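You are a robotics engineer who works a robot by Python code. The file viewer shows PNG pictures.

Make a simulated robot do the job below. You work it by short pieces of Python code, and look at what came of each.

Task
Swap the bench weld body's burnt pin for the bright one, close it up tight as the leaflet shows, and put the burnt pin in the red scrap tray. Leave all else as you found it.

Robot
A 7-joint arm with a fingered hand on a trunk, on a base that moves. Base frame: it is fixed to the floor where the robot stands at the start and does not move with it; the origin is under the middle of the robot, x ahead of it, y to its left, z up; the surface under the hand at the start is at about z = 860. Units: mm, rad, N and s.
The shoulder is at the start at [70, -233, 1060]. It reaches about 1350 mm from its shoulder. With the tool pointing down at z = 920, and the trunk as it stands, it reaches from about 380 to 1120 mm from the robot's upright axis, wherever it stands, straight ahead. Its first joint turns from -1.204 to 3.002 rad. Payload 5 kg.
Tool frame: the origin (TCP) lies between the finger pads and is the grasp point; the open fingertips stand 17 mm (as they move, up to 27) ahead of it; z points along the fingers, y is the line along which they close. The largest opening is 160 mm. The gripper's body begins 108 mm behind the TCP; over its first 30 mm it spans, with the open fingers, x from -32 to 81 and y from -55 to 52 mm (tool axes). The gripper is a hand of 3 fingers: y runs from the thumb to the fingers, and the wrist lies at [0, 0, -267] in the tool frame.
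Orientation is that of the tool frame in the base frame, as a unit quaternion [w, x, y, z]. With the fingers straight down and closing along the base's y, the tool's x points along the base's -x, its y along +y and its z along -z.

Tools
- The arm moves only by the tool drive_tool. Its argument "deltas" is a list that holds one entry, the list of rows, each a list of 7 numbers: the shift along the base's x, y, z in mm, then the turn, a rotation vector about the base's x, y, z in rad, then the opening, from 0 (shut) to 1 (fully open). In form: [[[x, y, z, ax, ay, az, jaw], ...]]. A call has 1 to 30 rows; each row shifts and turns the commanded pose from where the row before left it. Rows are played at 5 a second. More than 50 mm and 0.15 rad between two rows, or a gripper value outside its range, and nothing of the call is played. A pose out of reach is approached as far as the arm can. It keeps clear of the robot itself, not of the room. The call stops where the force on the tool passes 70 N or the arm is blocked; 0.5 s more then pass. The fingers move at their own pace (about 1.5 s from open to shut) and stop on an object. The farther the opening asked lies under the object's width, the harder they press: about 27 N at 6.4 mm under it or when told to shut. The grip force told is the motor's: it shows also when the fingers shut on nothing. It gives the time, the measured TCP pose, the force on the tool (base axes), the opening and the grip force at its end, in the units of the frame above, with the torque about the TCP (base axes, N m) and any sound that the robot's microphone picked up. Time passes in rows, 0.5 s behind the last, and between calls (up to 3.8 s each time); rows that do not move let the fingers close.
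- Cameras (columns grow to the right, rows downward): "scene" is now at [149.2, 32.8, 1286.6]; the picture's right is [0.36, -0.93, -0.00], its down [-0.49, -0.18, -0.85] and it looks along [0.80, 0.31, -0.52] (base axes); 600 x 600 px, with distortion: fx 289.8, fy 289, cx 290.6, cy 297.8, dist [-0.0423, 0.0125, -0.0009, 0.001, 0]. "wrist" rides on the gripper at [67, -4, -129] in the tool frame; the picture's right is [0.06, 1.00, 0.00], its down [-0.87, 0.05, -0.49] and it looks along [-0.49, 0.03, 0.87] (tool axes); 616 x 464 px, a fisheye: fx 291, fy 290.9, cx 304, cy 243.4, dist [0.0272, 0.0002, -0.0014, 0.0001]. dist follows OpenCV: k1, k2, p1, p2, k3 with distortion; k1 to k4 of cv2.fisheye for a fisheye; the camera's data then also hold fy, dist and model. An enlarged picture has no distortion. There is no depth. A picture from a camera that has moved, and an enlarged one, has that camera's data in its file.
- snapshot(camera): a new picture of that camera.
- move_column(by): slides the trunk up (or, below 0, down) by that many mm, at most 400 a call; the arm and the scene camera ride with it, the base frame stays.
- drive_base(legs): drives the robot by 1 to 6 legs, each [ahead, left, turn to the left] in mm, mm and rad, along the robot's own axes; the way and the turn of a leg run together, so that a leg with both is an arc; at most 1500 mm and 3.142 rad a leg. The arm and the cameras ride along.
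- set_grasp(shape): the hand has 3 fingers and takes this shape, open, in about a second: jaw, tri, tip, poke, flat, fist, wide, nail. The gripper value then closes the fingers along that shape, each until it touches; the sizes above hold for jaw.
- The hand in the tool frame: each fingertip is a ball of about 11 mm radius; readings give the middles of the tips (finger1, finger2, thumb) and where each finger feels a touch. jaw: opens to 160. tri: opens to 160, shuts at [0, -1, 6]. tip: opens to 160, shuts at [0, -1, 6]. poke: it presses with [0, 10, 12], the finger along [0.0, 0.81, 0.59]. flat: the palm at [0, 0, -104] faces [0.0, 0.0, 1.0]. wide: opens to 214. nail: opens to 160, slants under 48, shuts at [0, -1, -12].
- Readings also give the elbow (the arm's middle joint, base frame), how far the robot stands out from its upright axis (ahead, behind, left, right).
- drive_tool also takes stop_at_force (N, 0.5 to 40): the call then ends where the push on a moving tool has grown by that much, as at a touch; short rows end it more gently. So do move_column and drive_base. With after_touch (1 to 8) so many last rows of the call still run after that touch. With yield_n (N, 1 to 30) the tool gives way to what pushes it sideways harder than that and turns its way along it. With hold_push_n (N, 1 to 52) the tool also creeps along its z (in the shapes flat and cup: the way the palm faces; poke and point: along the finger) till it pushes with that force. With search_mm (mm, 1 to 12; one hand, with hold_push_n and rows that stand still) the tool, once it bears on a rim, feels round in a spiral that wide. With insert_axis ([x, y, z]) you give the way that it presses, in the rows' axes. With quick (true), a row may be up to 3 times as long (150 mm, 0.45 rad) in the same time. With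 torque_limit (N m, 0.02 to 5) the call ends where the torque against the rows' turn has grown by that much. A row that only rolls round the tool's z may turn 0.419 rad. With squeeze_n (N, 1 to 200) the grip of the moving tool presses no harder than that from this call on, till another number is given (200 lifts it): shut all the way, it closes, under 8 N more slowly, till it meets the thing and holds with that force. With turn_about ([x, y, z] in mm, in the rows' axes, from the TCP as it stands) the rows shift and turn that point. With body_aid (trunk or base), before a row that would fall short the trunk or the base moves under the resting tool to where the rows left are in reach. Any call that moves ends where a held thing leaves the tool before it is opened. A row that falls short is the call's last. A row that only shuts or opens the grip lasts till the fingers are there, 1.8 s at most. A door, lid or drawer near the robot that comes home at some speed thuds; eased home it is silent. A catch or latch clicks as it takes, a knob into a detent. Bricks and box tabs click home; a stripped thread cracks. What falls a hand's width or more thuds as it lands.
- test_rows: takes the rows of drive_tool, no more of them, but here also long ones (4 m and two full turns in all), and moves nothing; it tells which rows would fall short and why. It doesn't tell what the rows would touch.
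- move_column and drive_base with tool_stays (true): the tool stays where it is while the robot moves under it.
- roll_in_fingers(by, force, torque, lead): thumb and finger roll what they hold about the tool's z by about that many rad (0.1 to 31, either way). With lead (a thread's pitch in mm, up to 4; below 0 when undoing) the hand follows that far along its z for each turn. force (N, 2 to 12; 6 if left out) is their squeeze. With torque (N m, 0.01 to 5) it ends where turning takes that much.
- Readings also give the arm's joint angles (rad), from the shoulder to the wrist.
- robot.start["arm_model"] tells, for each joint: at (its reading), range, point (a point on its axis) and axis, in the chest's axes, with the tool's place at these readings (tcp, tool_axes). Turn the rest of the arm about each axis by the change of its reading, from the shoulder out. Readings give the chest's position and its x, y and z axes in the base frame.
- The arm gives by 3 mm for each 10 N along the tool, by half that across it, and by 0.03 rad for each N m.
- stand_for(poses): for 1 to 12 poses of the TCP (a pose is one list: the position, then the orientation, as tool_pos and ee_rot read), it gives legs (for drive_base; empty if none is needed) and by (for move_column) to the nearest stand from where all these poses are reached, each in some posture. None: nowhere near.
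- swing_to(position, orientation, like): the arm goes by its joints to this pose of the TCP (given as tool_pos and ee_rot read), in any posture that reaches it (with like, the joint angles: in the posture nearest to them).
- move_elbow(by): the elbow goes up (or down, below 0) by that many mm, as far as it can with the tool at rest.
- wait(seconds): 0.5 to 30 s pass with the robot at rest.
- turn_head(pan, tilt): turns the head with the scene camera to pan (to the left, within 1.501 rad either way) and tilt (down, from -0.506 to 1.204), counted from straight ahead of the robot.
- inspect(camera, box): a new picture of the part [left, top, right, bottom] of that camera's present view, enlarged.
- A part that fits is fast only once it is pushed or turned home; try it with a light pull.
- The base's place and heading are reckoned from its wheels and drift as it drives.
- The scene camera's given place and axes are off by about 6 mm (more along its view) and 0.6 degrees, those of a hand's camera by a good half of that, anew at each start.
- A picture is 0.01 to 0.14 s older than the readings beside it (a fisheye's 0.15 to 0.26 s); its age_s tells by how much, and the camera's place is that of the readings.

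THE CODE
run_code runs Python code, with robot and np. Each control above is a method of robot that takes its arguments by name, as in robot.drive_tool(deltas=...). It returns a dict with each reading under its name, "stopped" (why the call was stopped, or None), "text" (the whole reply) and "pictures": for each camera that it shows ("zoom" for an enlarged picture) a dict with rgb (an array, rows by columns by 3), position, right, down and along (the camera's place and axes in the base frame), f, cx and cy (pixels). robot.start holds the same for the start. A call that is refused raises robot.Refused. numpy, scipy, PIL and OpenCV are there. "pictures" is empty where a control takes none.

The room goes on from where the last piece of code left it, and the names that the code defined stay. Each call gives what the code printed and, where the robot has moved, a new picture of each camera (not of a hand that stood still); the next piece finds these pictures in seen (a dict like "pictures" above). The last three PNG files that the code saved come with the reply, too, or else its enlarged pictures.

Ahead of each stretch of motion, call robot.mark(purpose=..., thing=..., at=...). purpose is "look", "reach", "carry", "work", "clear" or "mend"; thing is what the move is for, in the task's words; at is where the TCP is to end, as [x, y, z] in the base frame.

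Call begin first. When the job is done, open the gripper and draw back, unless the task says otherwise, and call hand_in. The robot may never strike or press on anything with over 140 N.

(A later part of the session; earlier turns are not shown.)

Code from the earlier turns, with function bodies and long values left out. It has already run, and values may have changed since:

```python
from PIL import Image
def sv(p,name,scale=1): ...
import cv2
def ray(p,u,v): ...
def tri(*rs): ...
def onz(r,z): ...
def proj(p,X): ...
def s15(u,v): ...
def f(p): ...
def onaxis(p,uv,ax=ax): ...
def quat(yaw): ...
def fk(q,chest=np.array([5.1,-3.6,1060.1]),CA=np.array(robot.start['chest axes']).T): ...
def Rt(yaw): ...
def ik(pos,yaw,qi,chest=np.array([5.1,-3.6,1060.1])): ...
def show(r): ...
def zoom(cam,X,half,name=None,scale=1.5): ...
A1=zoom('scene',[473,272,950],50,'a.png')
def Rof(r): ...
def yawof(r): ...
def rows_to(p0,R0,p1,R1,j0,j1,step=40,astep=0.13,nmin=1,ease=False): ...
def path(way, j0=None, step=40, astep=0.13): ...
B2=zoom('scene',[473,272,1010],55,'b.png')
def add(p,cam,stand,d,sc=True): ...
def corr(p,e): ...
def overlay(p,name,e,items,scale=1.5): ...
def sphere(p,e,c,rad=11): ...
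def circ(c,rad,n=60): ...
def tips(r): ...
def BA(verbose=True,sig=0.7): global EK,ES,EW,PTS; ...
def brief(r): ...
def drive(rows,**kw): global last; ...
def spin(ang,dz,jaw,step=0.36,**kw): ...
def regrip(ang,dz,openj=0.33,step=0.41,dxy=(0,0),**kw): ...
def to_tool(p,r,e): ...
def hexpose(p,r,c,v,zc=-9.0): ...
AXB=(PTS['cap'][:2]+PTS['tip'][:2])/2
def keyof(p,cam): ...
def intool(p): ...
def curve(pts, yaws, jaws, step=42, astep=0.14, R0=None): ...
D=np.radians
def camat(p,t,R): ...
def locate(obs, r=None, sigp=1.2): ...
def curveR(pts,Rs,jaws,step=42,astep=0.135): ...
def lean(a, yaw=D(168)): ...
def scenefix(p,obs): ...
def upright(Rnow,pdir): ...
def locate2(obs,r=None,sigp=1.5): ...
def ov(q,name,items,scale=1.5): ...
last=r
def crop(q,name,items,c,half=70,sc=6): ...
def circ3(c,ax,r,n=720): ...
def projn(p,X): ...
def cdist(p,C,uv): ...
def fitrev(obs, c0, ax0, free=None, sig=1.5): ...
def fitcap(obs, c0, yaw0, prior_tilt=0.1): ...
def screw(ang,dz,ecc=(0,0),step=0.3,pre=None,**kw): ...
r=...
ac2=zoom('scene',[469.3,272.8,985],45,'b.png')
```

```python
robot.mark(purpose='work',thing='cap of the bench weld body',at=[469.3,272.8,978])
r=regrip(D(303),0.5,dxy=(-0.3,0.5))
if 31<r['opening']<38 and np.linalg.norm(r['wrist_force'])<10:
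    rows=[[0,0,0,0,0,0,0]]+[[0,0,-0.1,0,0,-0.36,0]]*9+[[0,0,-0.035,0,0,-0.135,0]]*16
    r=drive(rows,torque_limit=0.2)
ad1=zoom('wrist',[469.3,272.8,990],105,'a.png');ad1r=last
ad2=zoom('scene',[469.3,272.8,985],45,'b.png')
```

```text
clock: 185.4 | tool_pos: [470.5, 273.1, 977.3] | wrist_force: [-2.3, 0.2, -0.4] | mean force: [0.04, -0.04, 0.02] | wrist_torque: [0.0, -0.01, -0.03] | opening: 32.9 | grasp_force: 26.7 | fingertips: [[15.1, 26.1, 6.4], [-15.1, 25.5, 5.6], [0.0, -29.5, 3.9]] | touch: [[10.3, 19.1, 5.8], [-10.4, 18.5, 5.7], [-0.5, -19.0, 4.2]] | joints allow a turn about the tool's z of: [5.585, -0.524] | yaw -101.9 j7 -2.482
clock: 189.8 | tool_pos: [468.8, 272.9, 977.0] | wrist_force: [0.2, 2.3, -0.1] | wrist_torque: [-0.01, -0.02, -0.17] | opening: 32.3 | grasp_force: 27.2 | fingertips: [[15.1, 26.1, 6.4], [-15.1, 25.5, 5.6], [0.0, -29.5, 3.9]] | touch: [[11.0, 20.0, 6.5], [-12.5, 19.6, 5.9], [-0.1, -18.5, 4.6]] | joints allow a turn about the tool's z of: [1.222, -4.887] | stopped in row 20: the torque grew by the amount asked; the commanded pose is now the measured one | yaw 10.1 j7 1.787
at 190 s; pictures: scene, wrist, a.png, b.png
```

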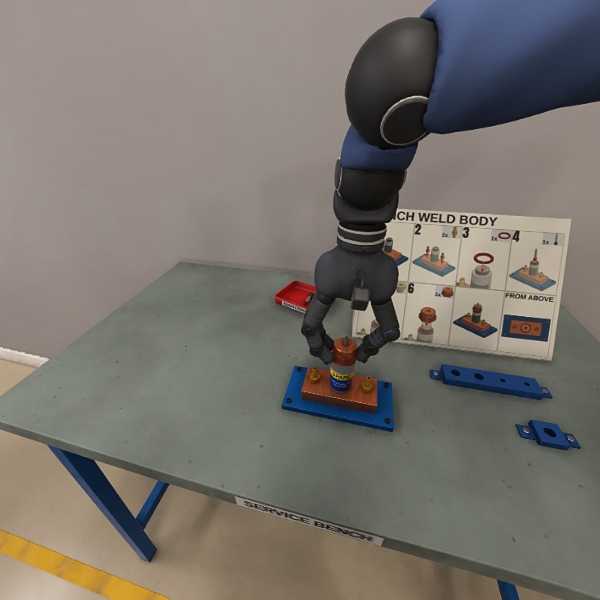

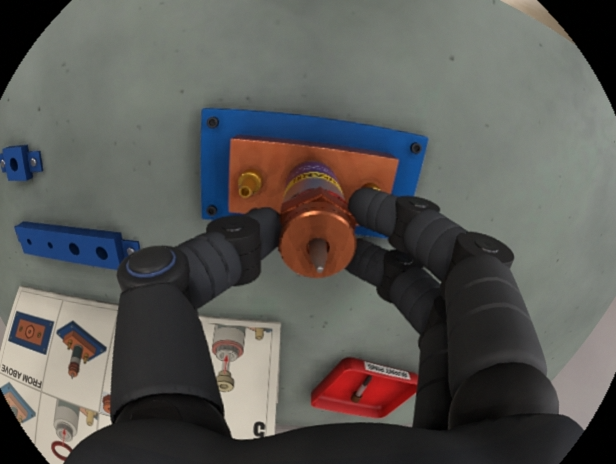

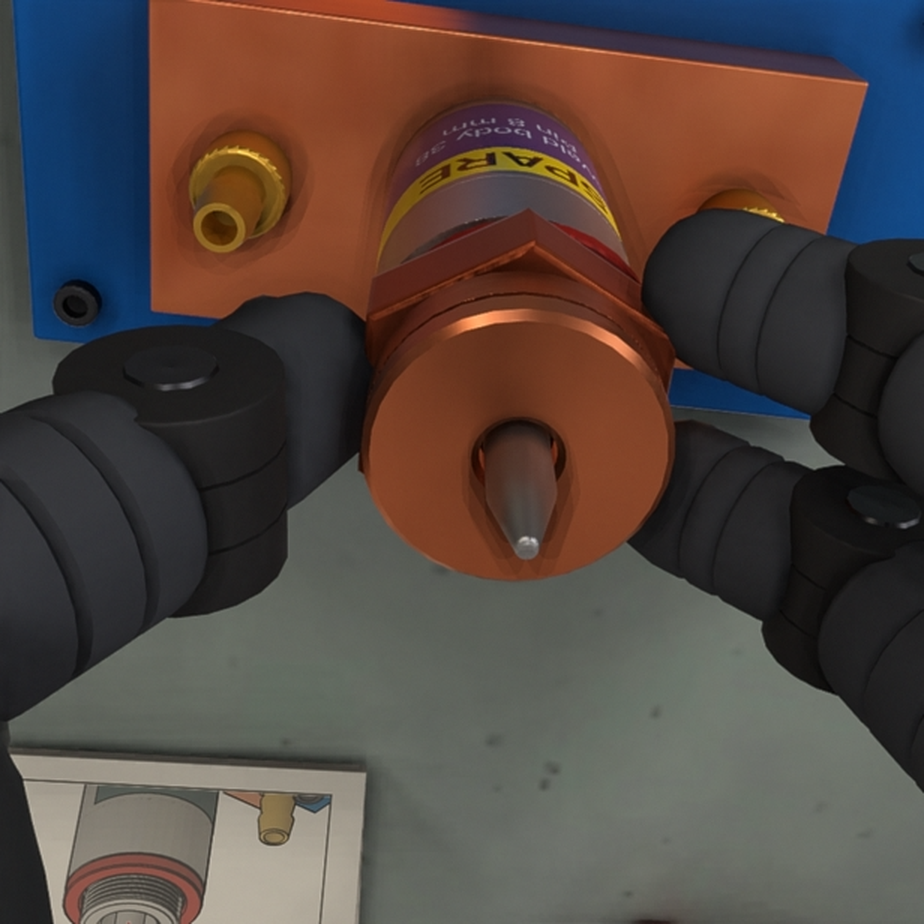

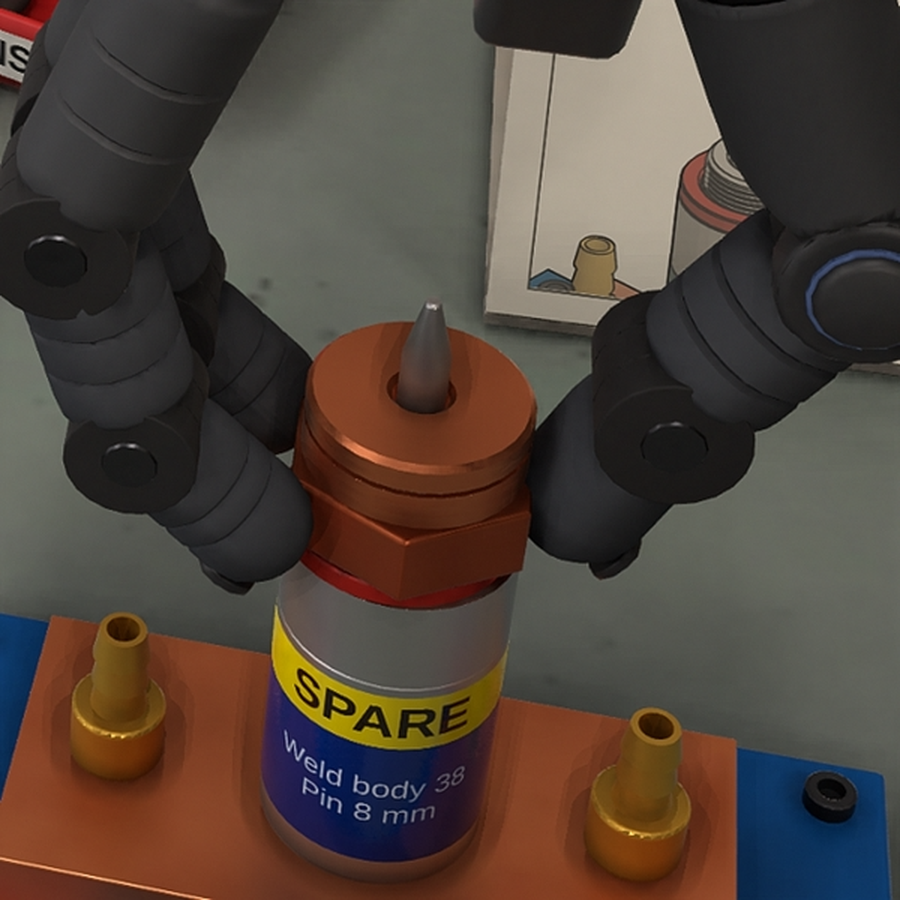

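```python
robot.mark(purpose='work',thing='cap of the bench weld body',at=[469.3,272.8,977])
r=drive([[0,0,-0.01,0,0,-0.025,0]]*14,torque_limit=0.75)
ae1=zoom('wrist',[469.3,272.8,990],105,'a.png');ae1r=last
ae2=zoom('scene',[469.3,272.8,985],45,'b.png')
```

```text
clock: 194.4 | tool_pos: [471.8, 271.4, 977.5] | wrist_force: [9.9, -4.3, -0.1] | wrist_torque: [0.01, -0.02, 0.49] | opening: 31.0 | grasp_force: 26.9 | fingertips: [[15.1, 26.1, 6.4], [-14.8, 21.9, 5.2], [0.1, -26.2, 3.5]] | touch: [[14.2, 17.5, 6.5], [-8.4, 15.9, 4.4], [2.2, -18.7, 3.8]] | joints allow a turn about the tool's z of: [0.873, -5.236] | yaw -9.2 j7 2.114
at 194 s; pictures: scene, wrist, a.png, b.png
```

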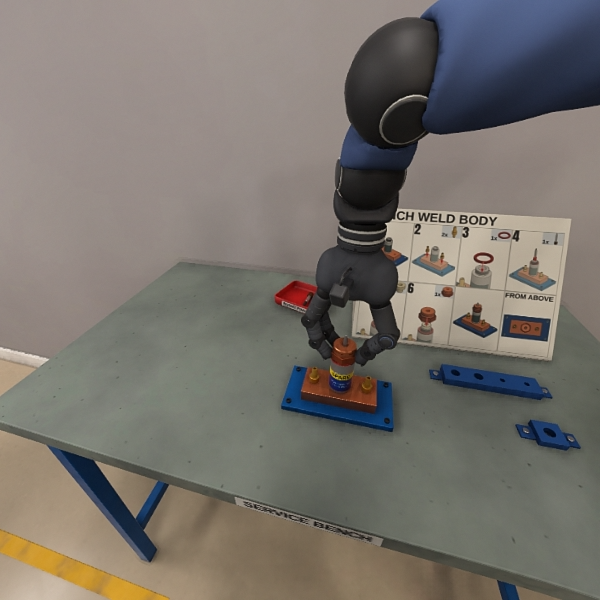

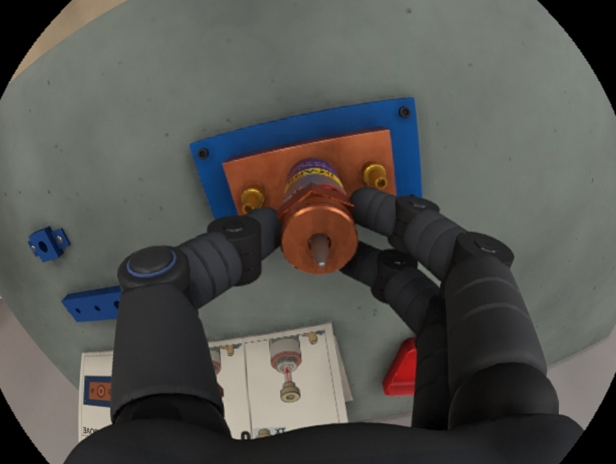

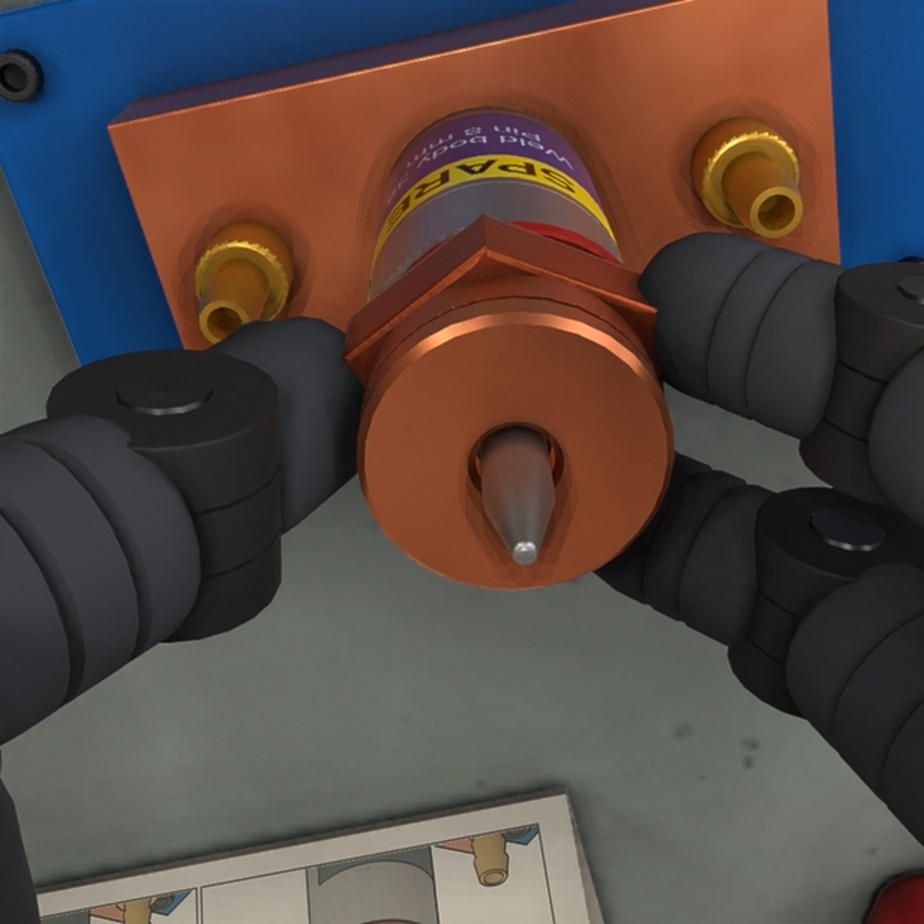

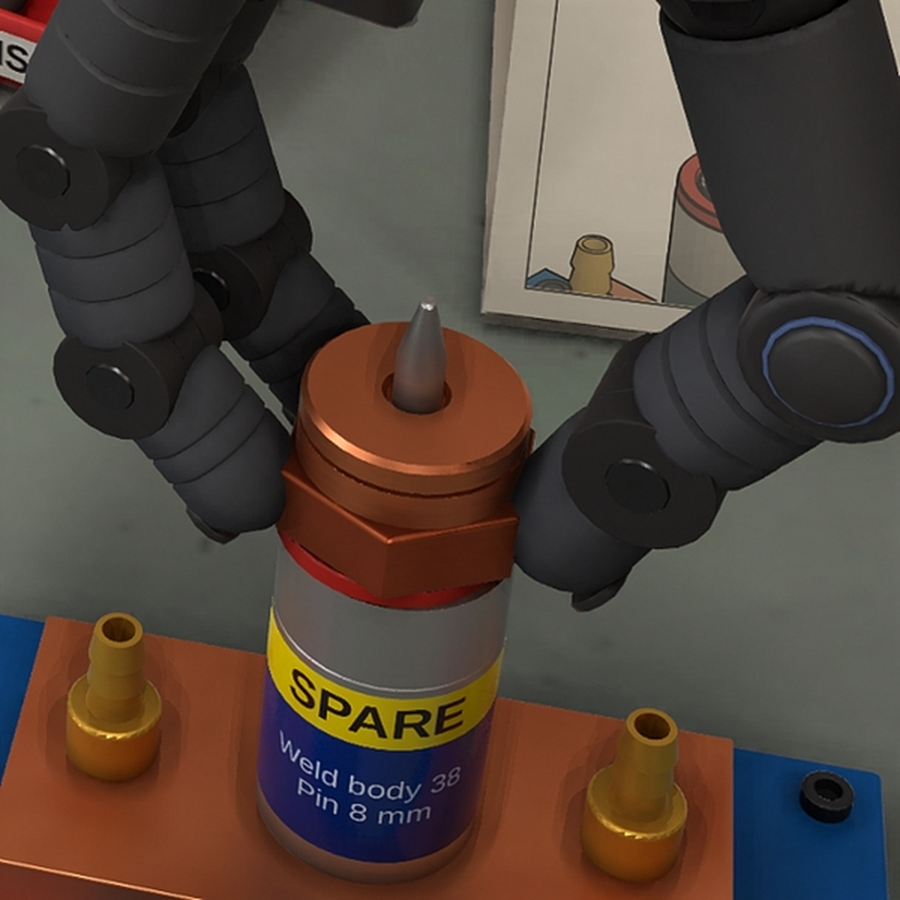

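```python
def patch(p,e,c,w=24,h=12,res=0.05):
    # picture resampled on a plane through c that faces the camera
    q=corr(p,e);v=c-q['position'];v/=np.linalg.norm(v);a=np.cross(v,[0,0,1]);a/=np.linalg.norm(a);b=np.array([0,0,-1.])
    U,V=np.meshgrid(np.arange(-w/2,w/2,res),np.arange(-h/2,h/2,res));X=c+U[...,None]*a+V[...,None]*b
    uv=projn(q,X.reshape(-1,3)).reshape(*U.shape,2).astype('float32')
    return cv2.remap(p['rgb'].astype('float32'),uv[...,0],uv[...,1],cv2.INTER_CUBIC)
def feat(I):
    g=np.log(I.mean(2)+10);return (cv2.GaussianBlur(g,(0,0),2)-cv2.GaussianBlur(g,(0,0),12)).astype('float32')
def shift(pa,pb,c,w,h):
    A=feat(patch(pa,ES,c,w,h));B=feat(patch(pb,ES,c,w+8,h+8));m=cv2.matchTemplate(B,A,cv2.TM_CCOEFF_NORMED);_,mx,_,loc=cv2.minMaxLoc(m)
    return np.array([loc[0]-80,loc[1]-80])*0.05,round(mx,2)
n_=np.array([-1,-0.12,0]);n_/=np.linalg.norm(n_)
pts={'label':(np.r_[AXB,938]+19*n_,22,12),'ringlow':(np.r_[AXB,960.5]+19*n_,14,3),'rim':(np.r_[AXB,985.5]+17.5*n_,14,9),'farrim':(np.r_[AXB,987.7]-17.5*n_+[0,10,0],6,5)}
for ref,nm in((A1,'A1'),(B2,'B2')):
    for cur,cn in((ae2,'now'),(ad2,'before tightening'),(ac2,'one stroke back')):
        print(nm,cn,{k:shift(ref,cur,*v) for k,v in pts.items()})
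im=np.hstack([patch(p,ES,np.r_[AXB,968]+19*n_,50,80,0.1) for p in(A1,ae2)]);Image.fromarray(np.clip(im,0,255).astype('uint8')).save('a.png')
```

```text
A1 now {'label': (array([0.15, 0.15]), 0.97), 'ringlow': (array([0. , 0.2]), 0.9), 'rim': (array([0.15, 0.2 ]), 0.94), 'farrim': (array([ 4.  , -0.95]), 0.58)}
A1 before tightening {'label': (array([0.1, 0. ]), 0.97), 'ringlow': (array([-0.05,  0.05]), 0.89), 'rim': (array([0. , 0.1]), 0.92), 'farrim': (array([ 0.75, -0.15]), 0.9)}
A1 one stroke back {'label': (array([0.2 , 0.15]), 0.97), 'ringlow': (array([0.3, 0.2]), 0.87), 'rim': (array([ 0.2, -0.8]), 0.93), 'farrim': (array([ 1.5, -2.2]), 0.44)}
B2 now {'label': (array([0.1 , 0.05]), 0.97), 'ringlow': (array([-0.2,  0.1]), 0.84), 'rim': (array([0.15, 0.15]), 0.91), 'farrim': (array([ 4.  , -1.05]), 0.55)}
B2 before tightening {'label': (array([ 0.05, -0.05]), 0.97), 'ringlow': (array([-0.2 , -0.05]), 0.87), 'rim': (array([-0.05,  0.05]), 0.88), 'farrim': (array([ 1.15, -0.4 ]), 0.87)}
B2 one stroke back {'label': (array([0.15, 0.05]), 0.97), 'ringlow': (array([0.1 , 0.05]), 0.83), 'rim': (array([ 0.05, -0.9 ]), 0.9), 'farrim': (array([-1.45, -1.15]), 0.49)}
at 194 s; pictures: a.png
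```

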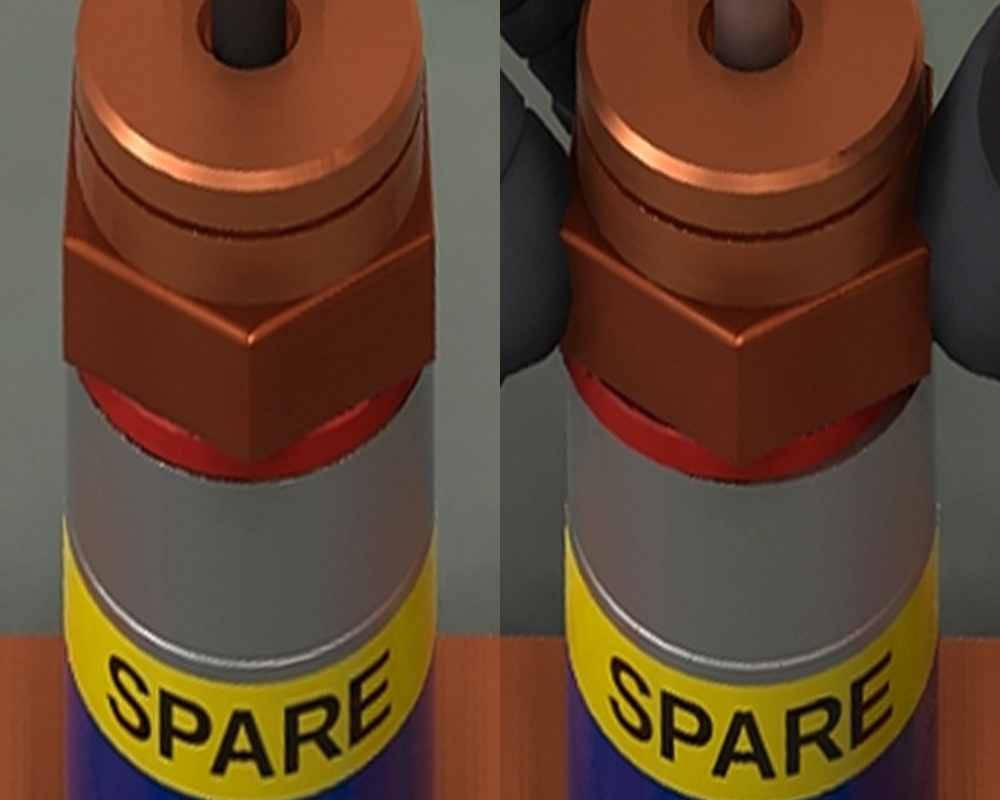

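```python
robot.mark(purpose='clear',thing='cap of the bench weld body',at=[470,235,1120])
r=drive([[0,0,0,0,0,0,0.38],[0,0,15,0,0,0,0.42],[0,0,35,0,0,0,0.55],[0,-10,40,0,0,0,0.7],[0,-16,35,0,0,0,0.85],[0,-10,18,0,0,0,1],[0,0,0,0,0,0,1],[0,0,0,0,0,0,1]])
af1=zoom('wrist',[469.3,272.8,960],55,'a.png');af1r=last
af2=zoom('scene',[469.3,272.8,950],50,'b.png')
af3=zoom('scene',[757,433,870],35,'c.png')
print({k:shift(A1,af2,*v) for k,v in pts.items()})
pts2={'hexcorner':(np.r_[AXB,973]+21.7*n_,10,10)}
print({k:shift(A1,af2,*v) for k,v in pts2.items()})
```

```text
clock: 198.5 | tool_pos: [469.1, 235.9, 1121.1] | wrist_force: [0.0, 0.0, -0.7] | mean force: [-0.04, -0.02, -0.03] | wrist_torque: [0.02, -0.03, -0.01] | opening: 158.1 | grasp_force: 0.1 | fingertips: [[15.3, 91.3, 6.4], [-15.2, 90.0, 5.5], [0.2, -91.9, 5.3]] | joints allow a turn about the tool's z of: [1.047, -5.061] | yaw -9.9 j7 1.939
{'label': (array([0.05, 0.2 ]), 0.97), 'ringlow': (array([0.15, 0.2 ]), 0.85), 'rim': (array([0.05, 0.15]), 0.94), 'farrim': (array([0.1 , 0.15]), 0.9)}
{'hexcorner': (array([-1.1,  0.1]), 0.92)}
at 199 s; pictures: scene, wrist, a.png, b.png, c.png
```

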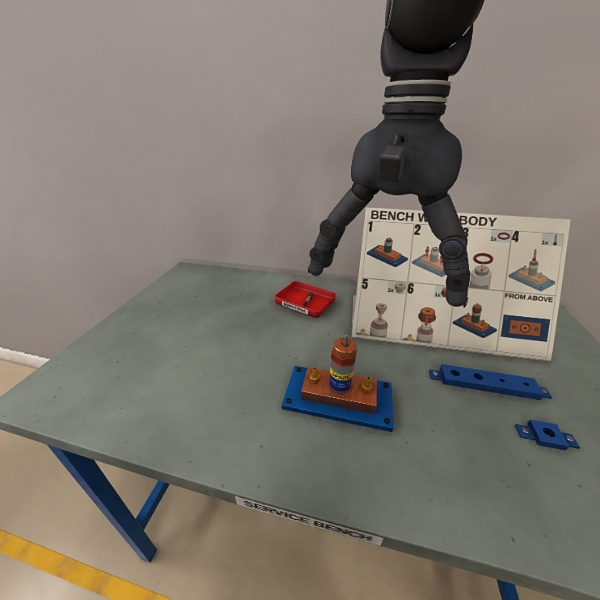

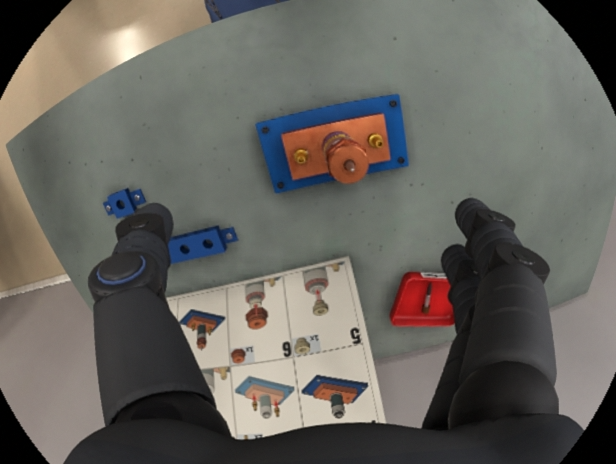

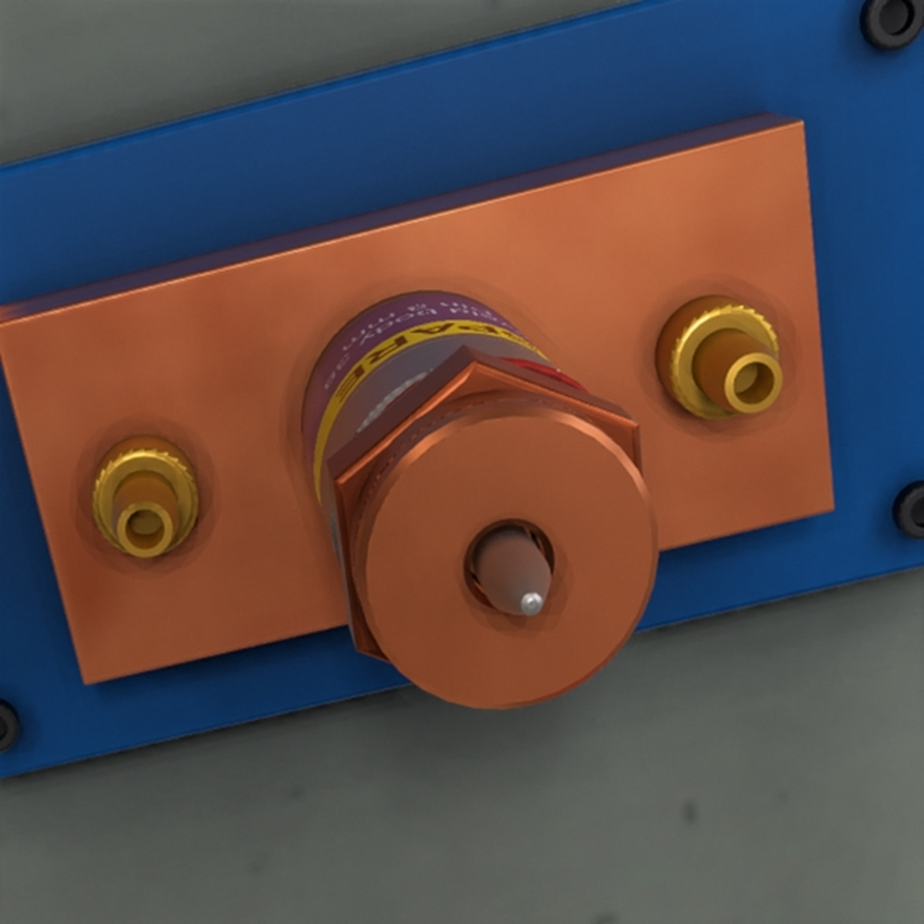

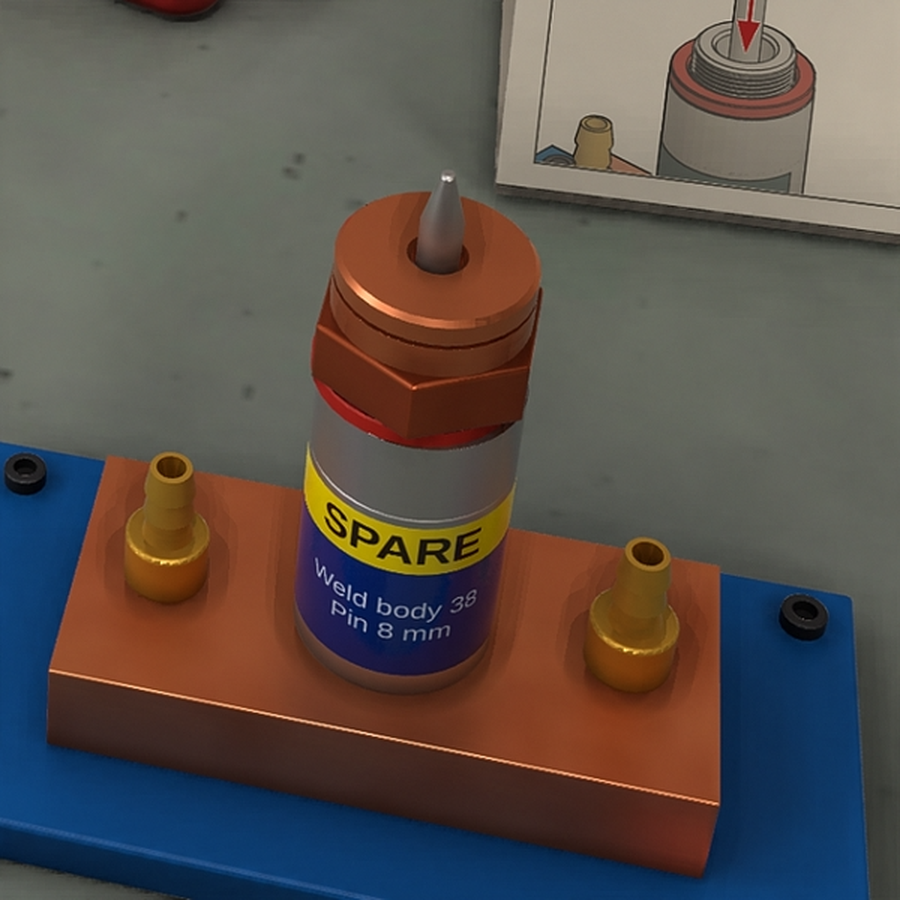

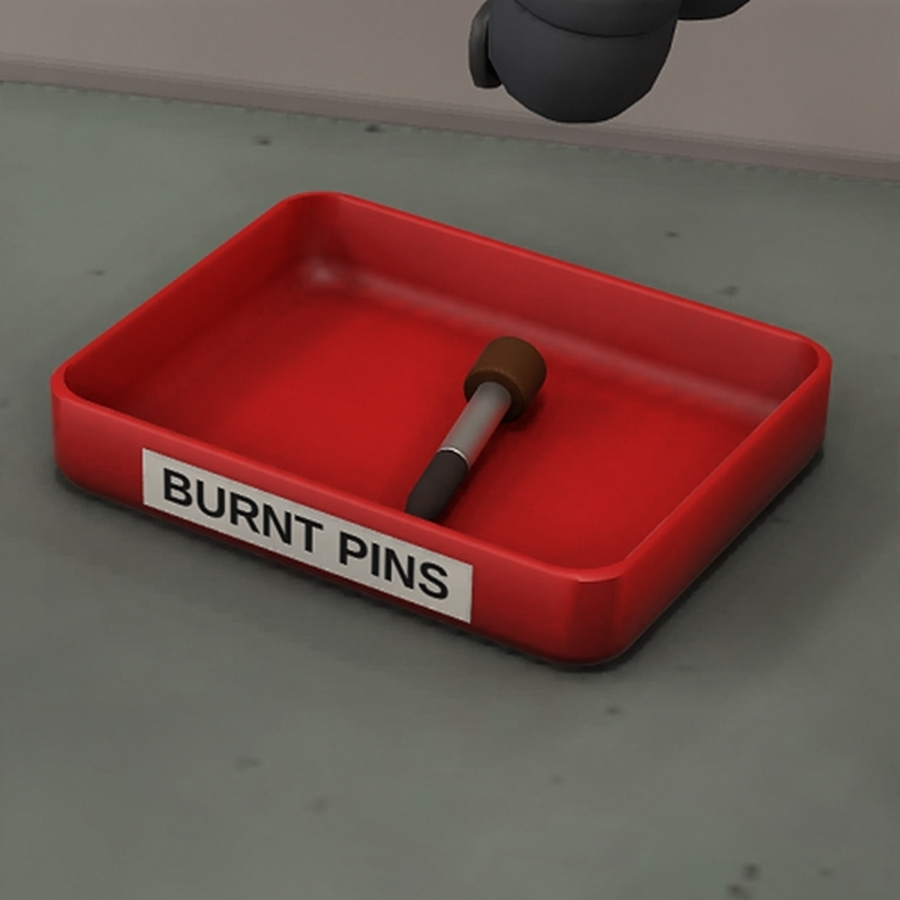

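Request:
hand_in()

```text
Handed in.
```

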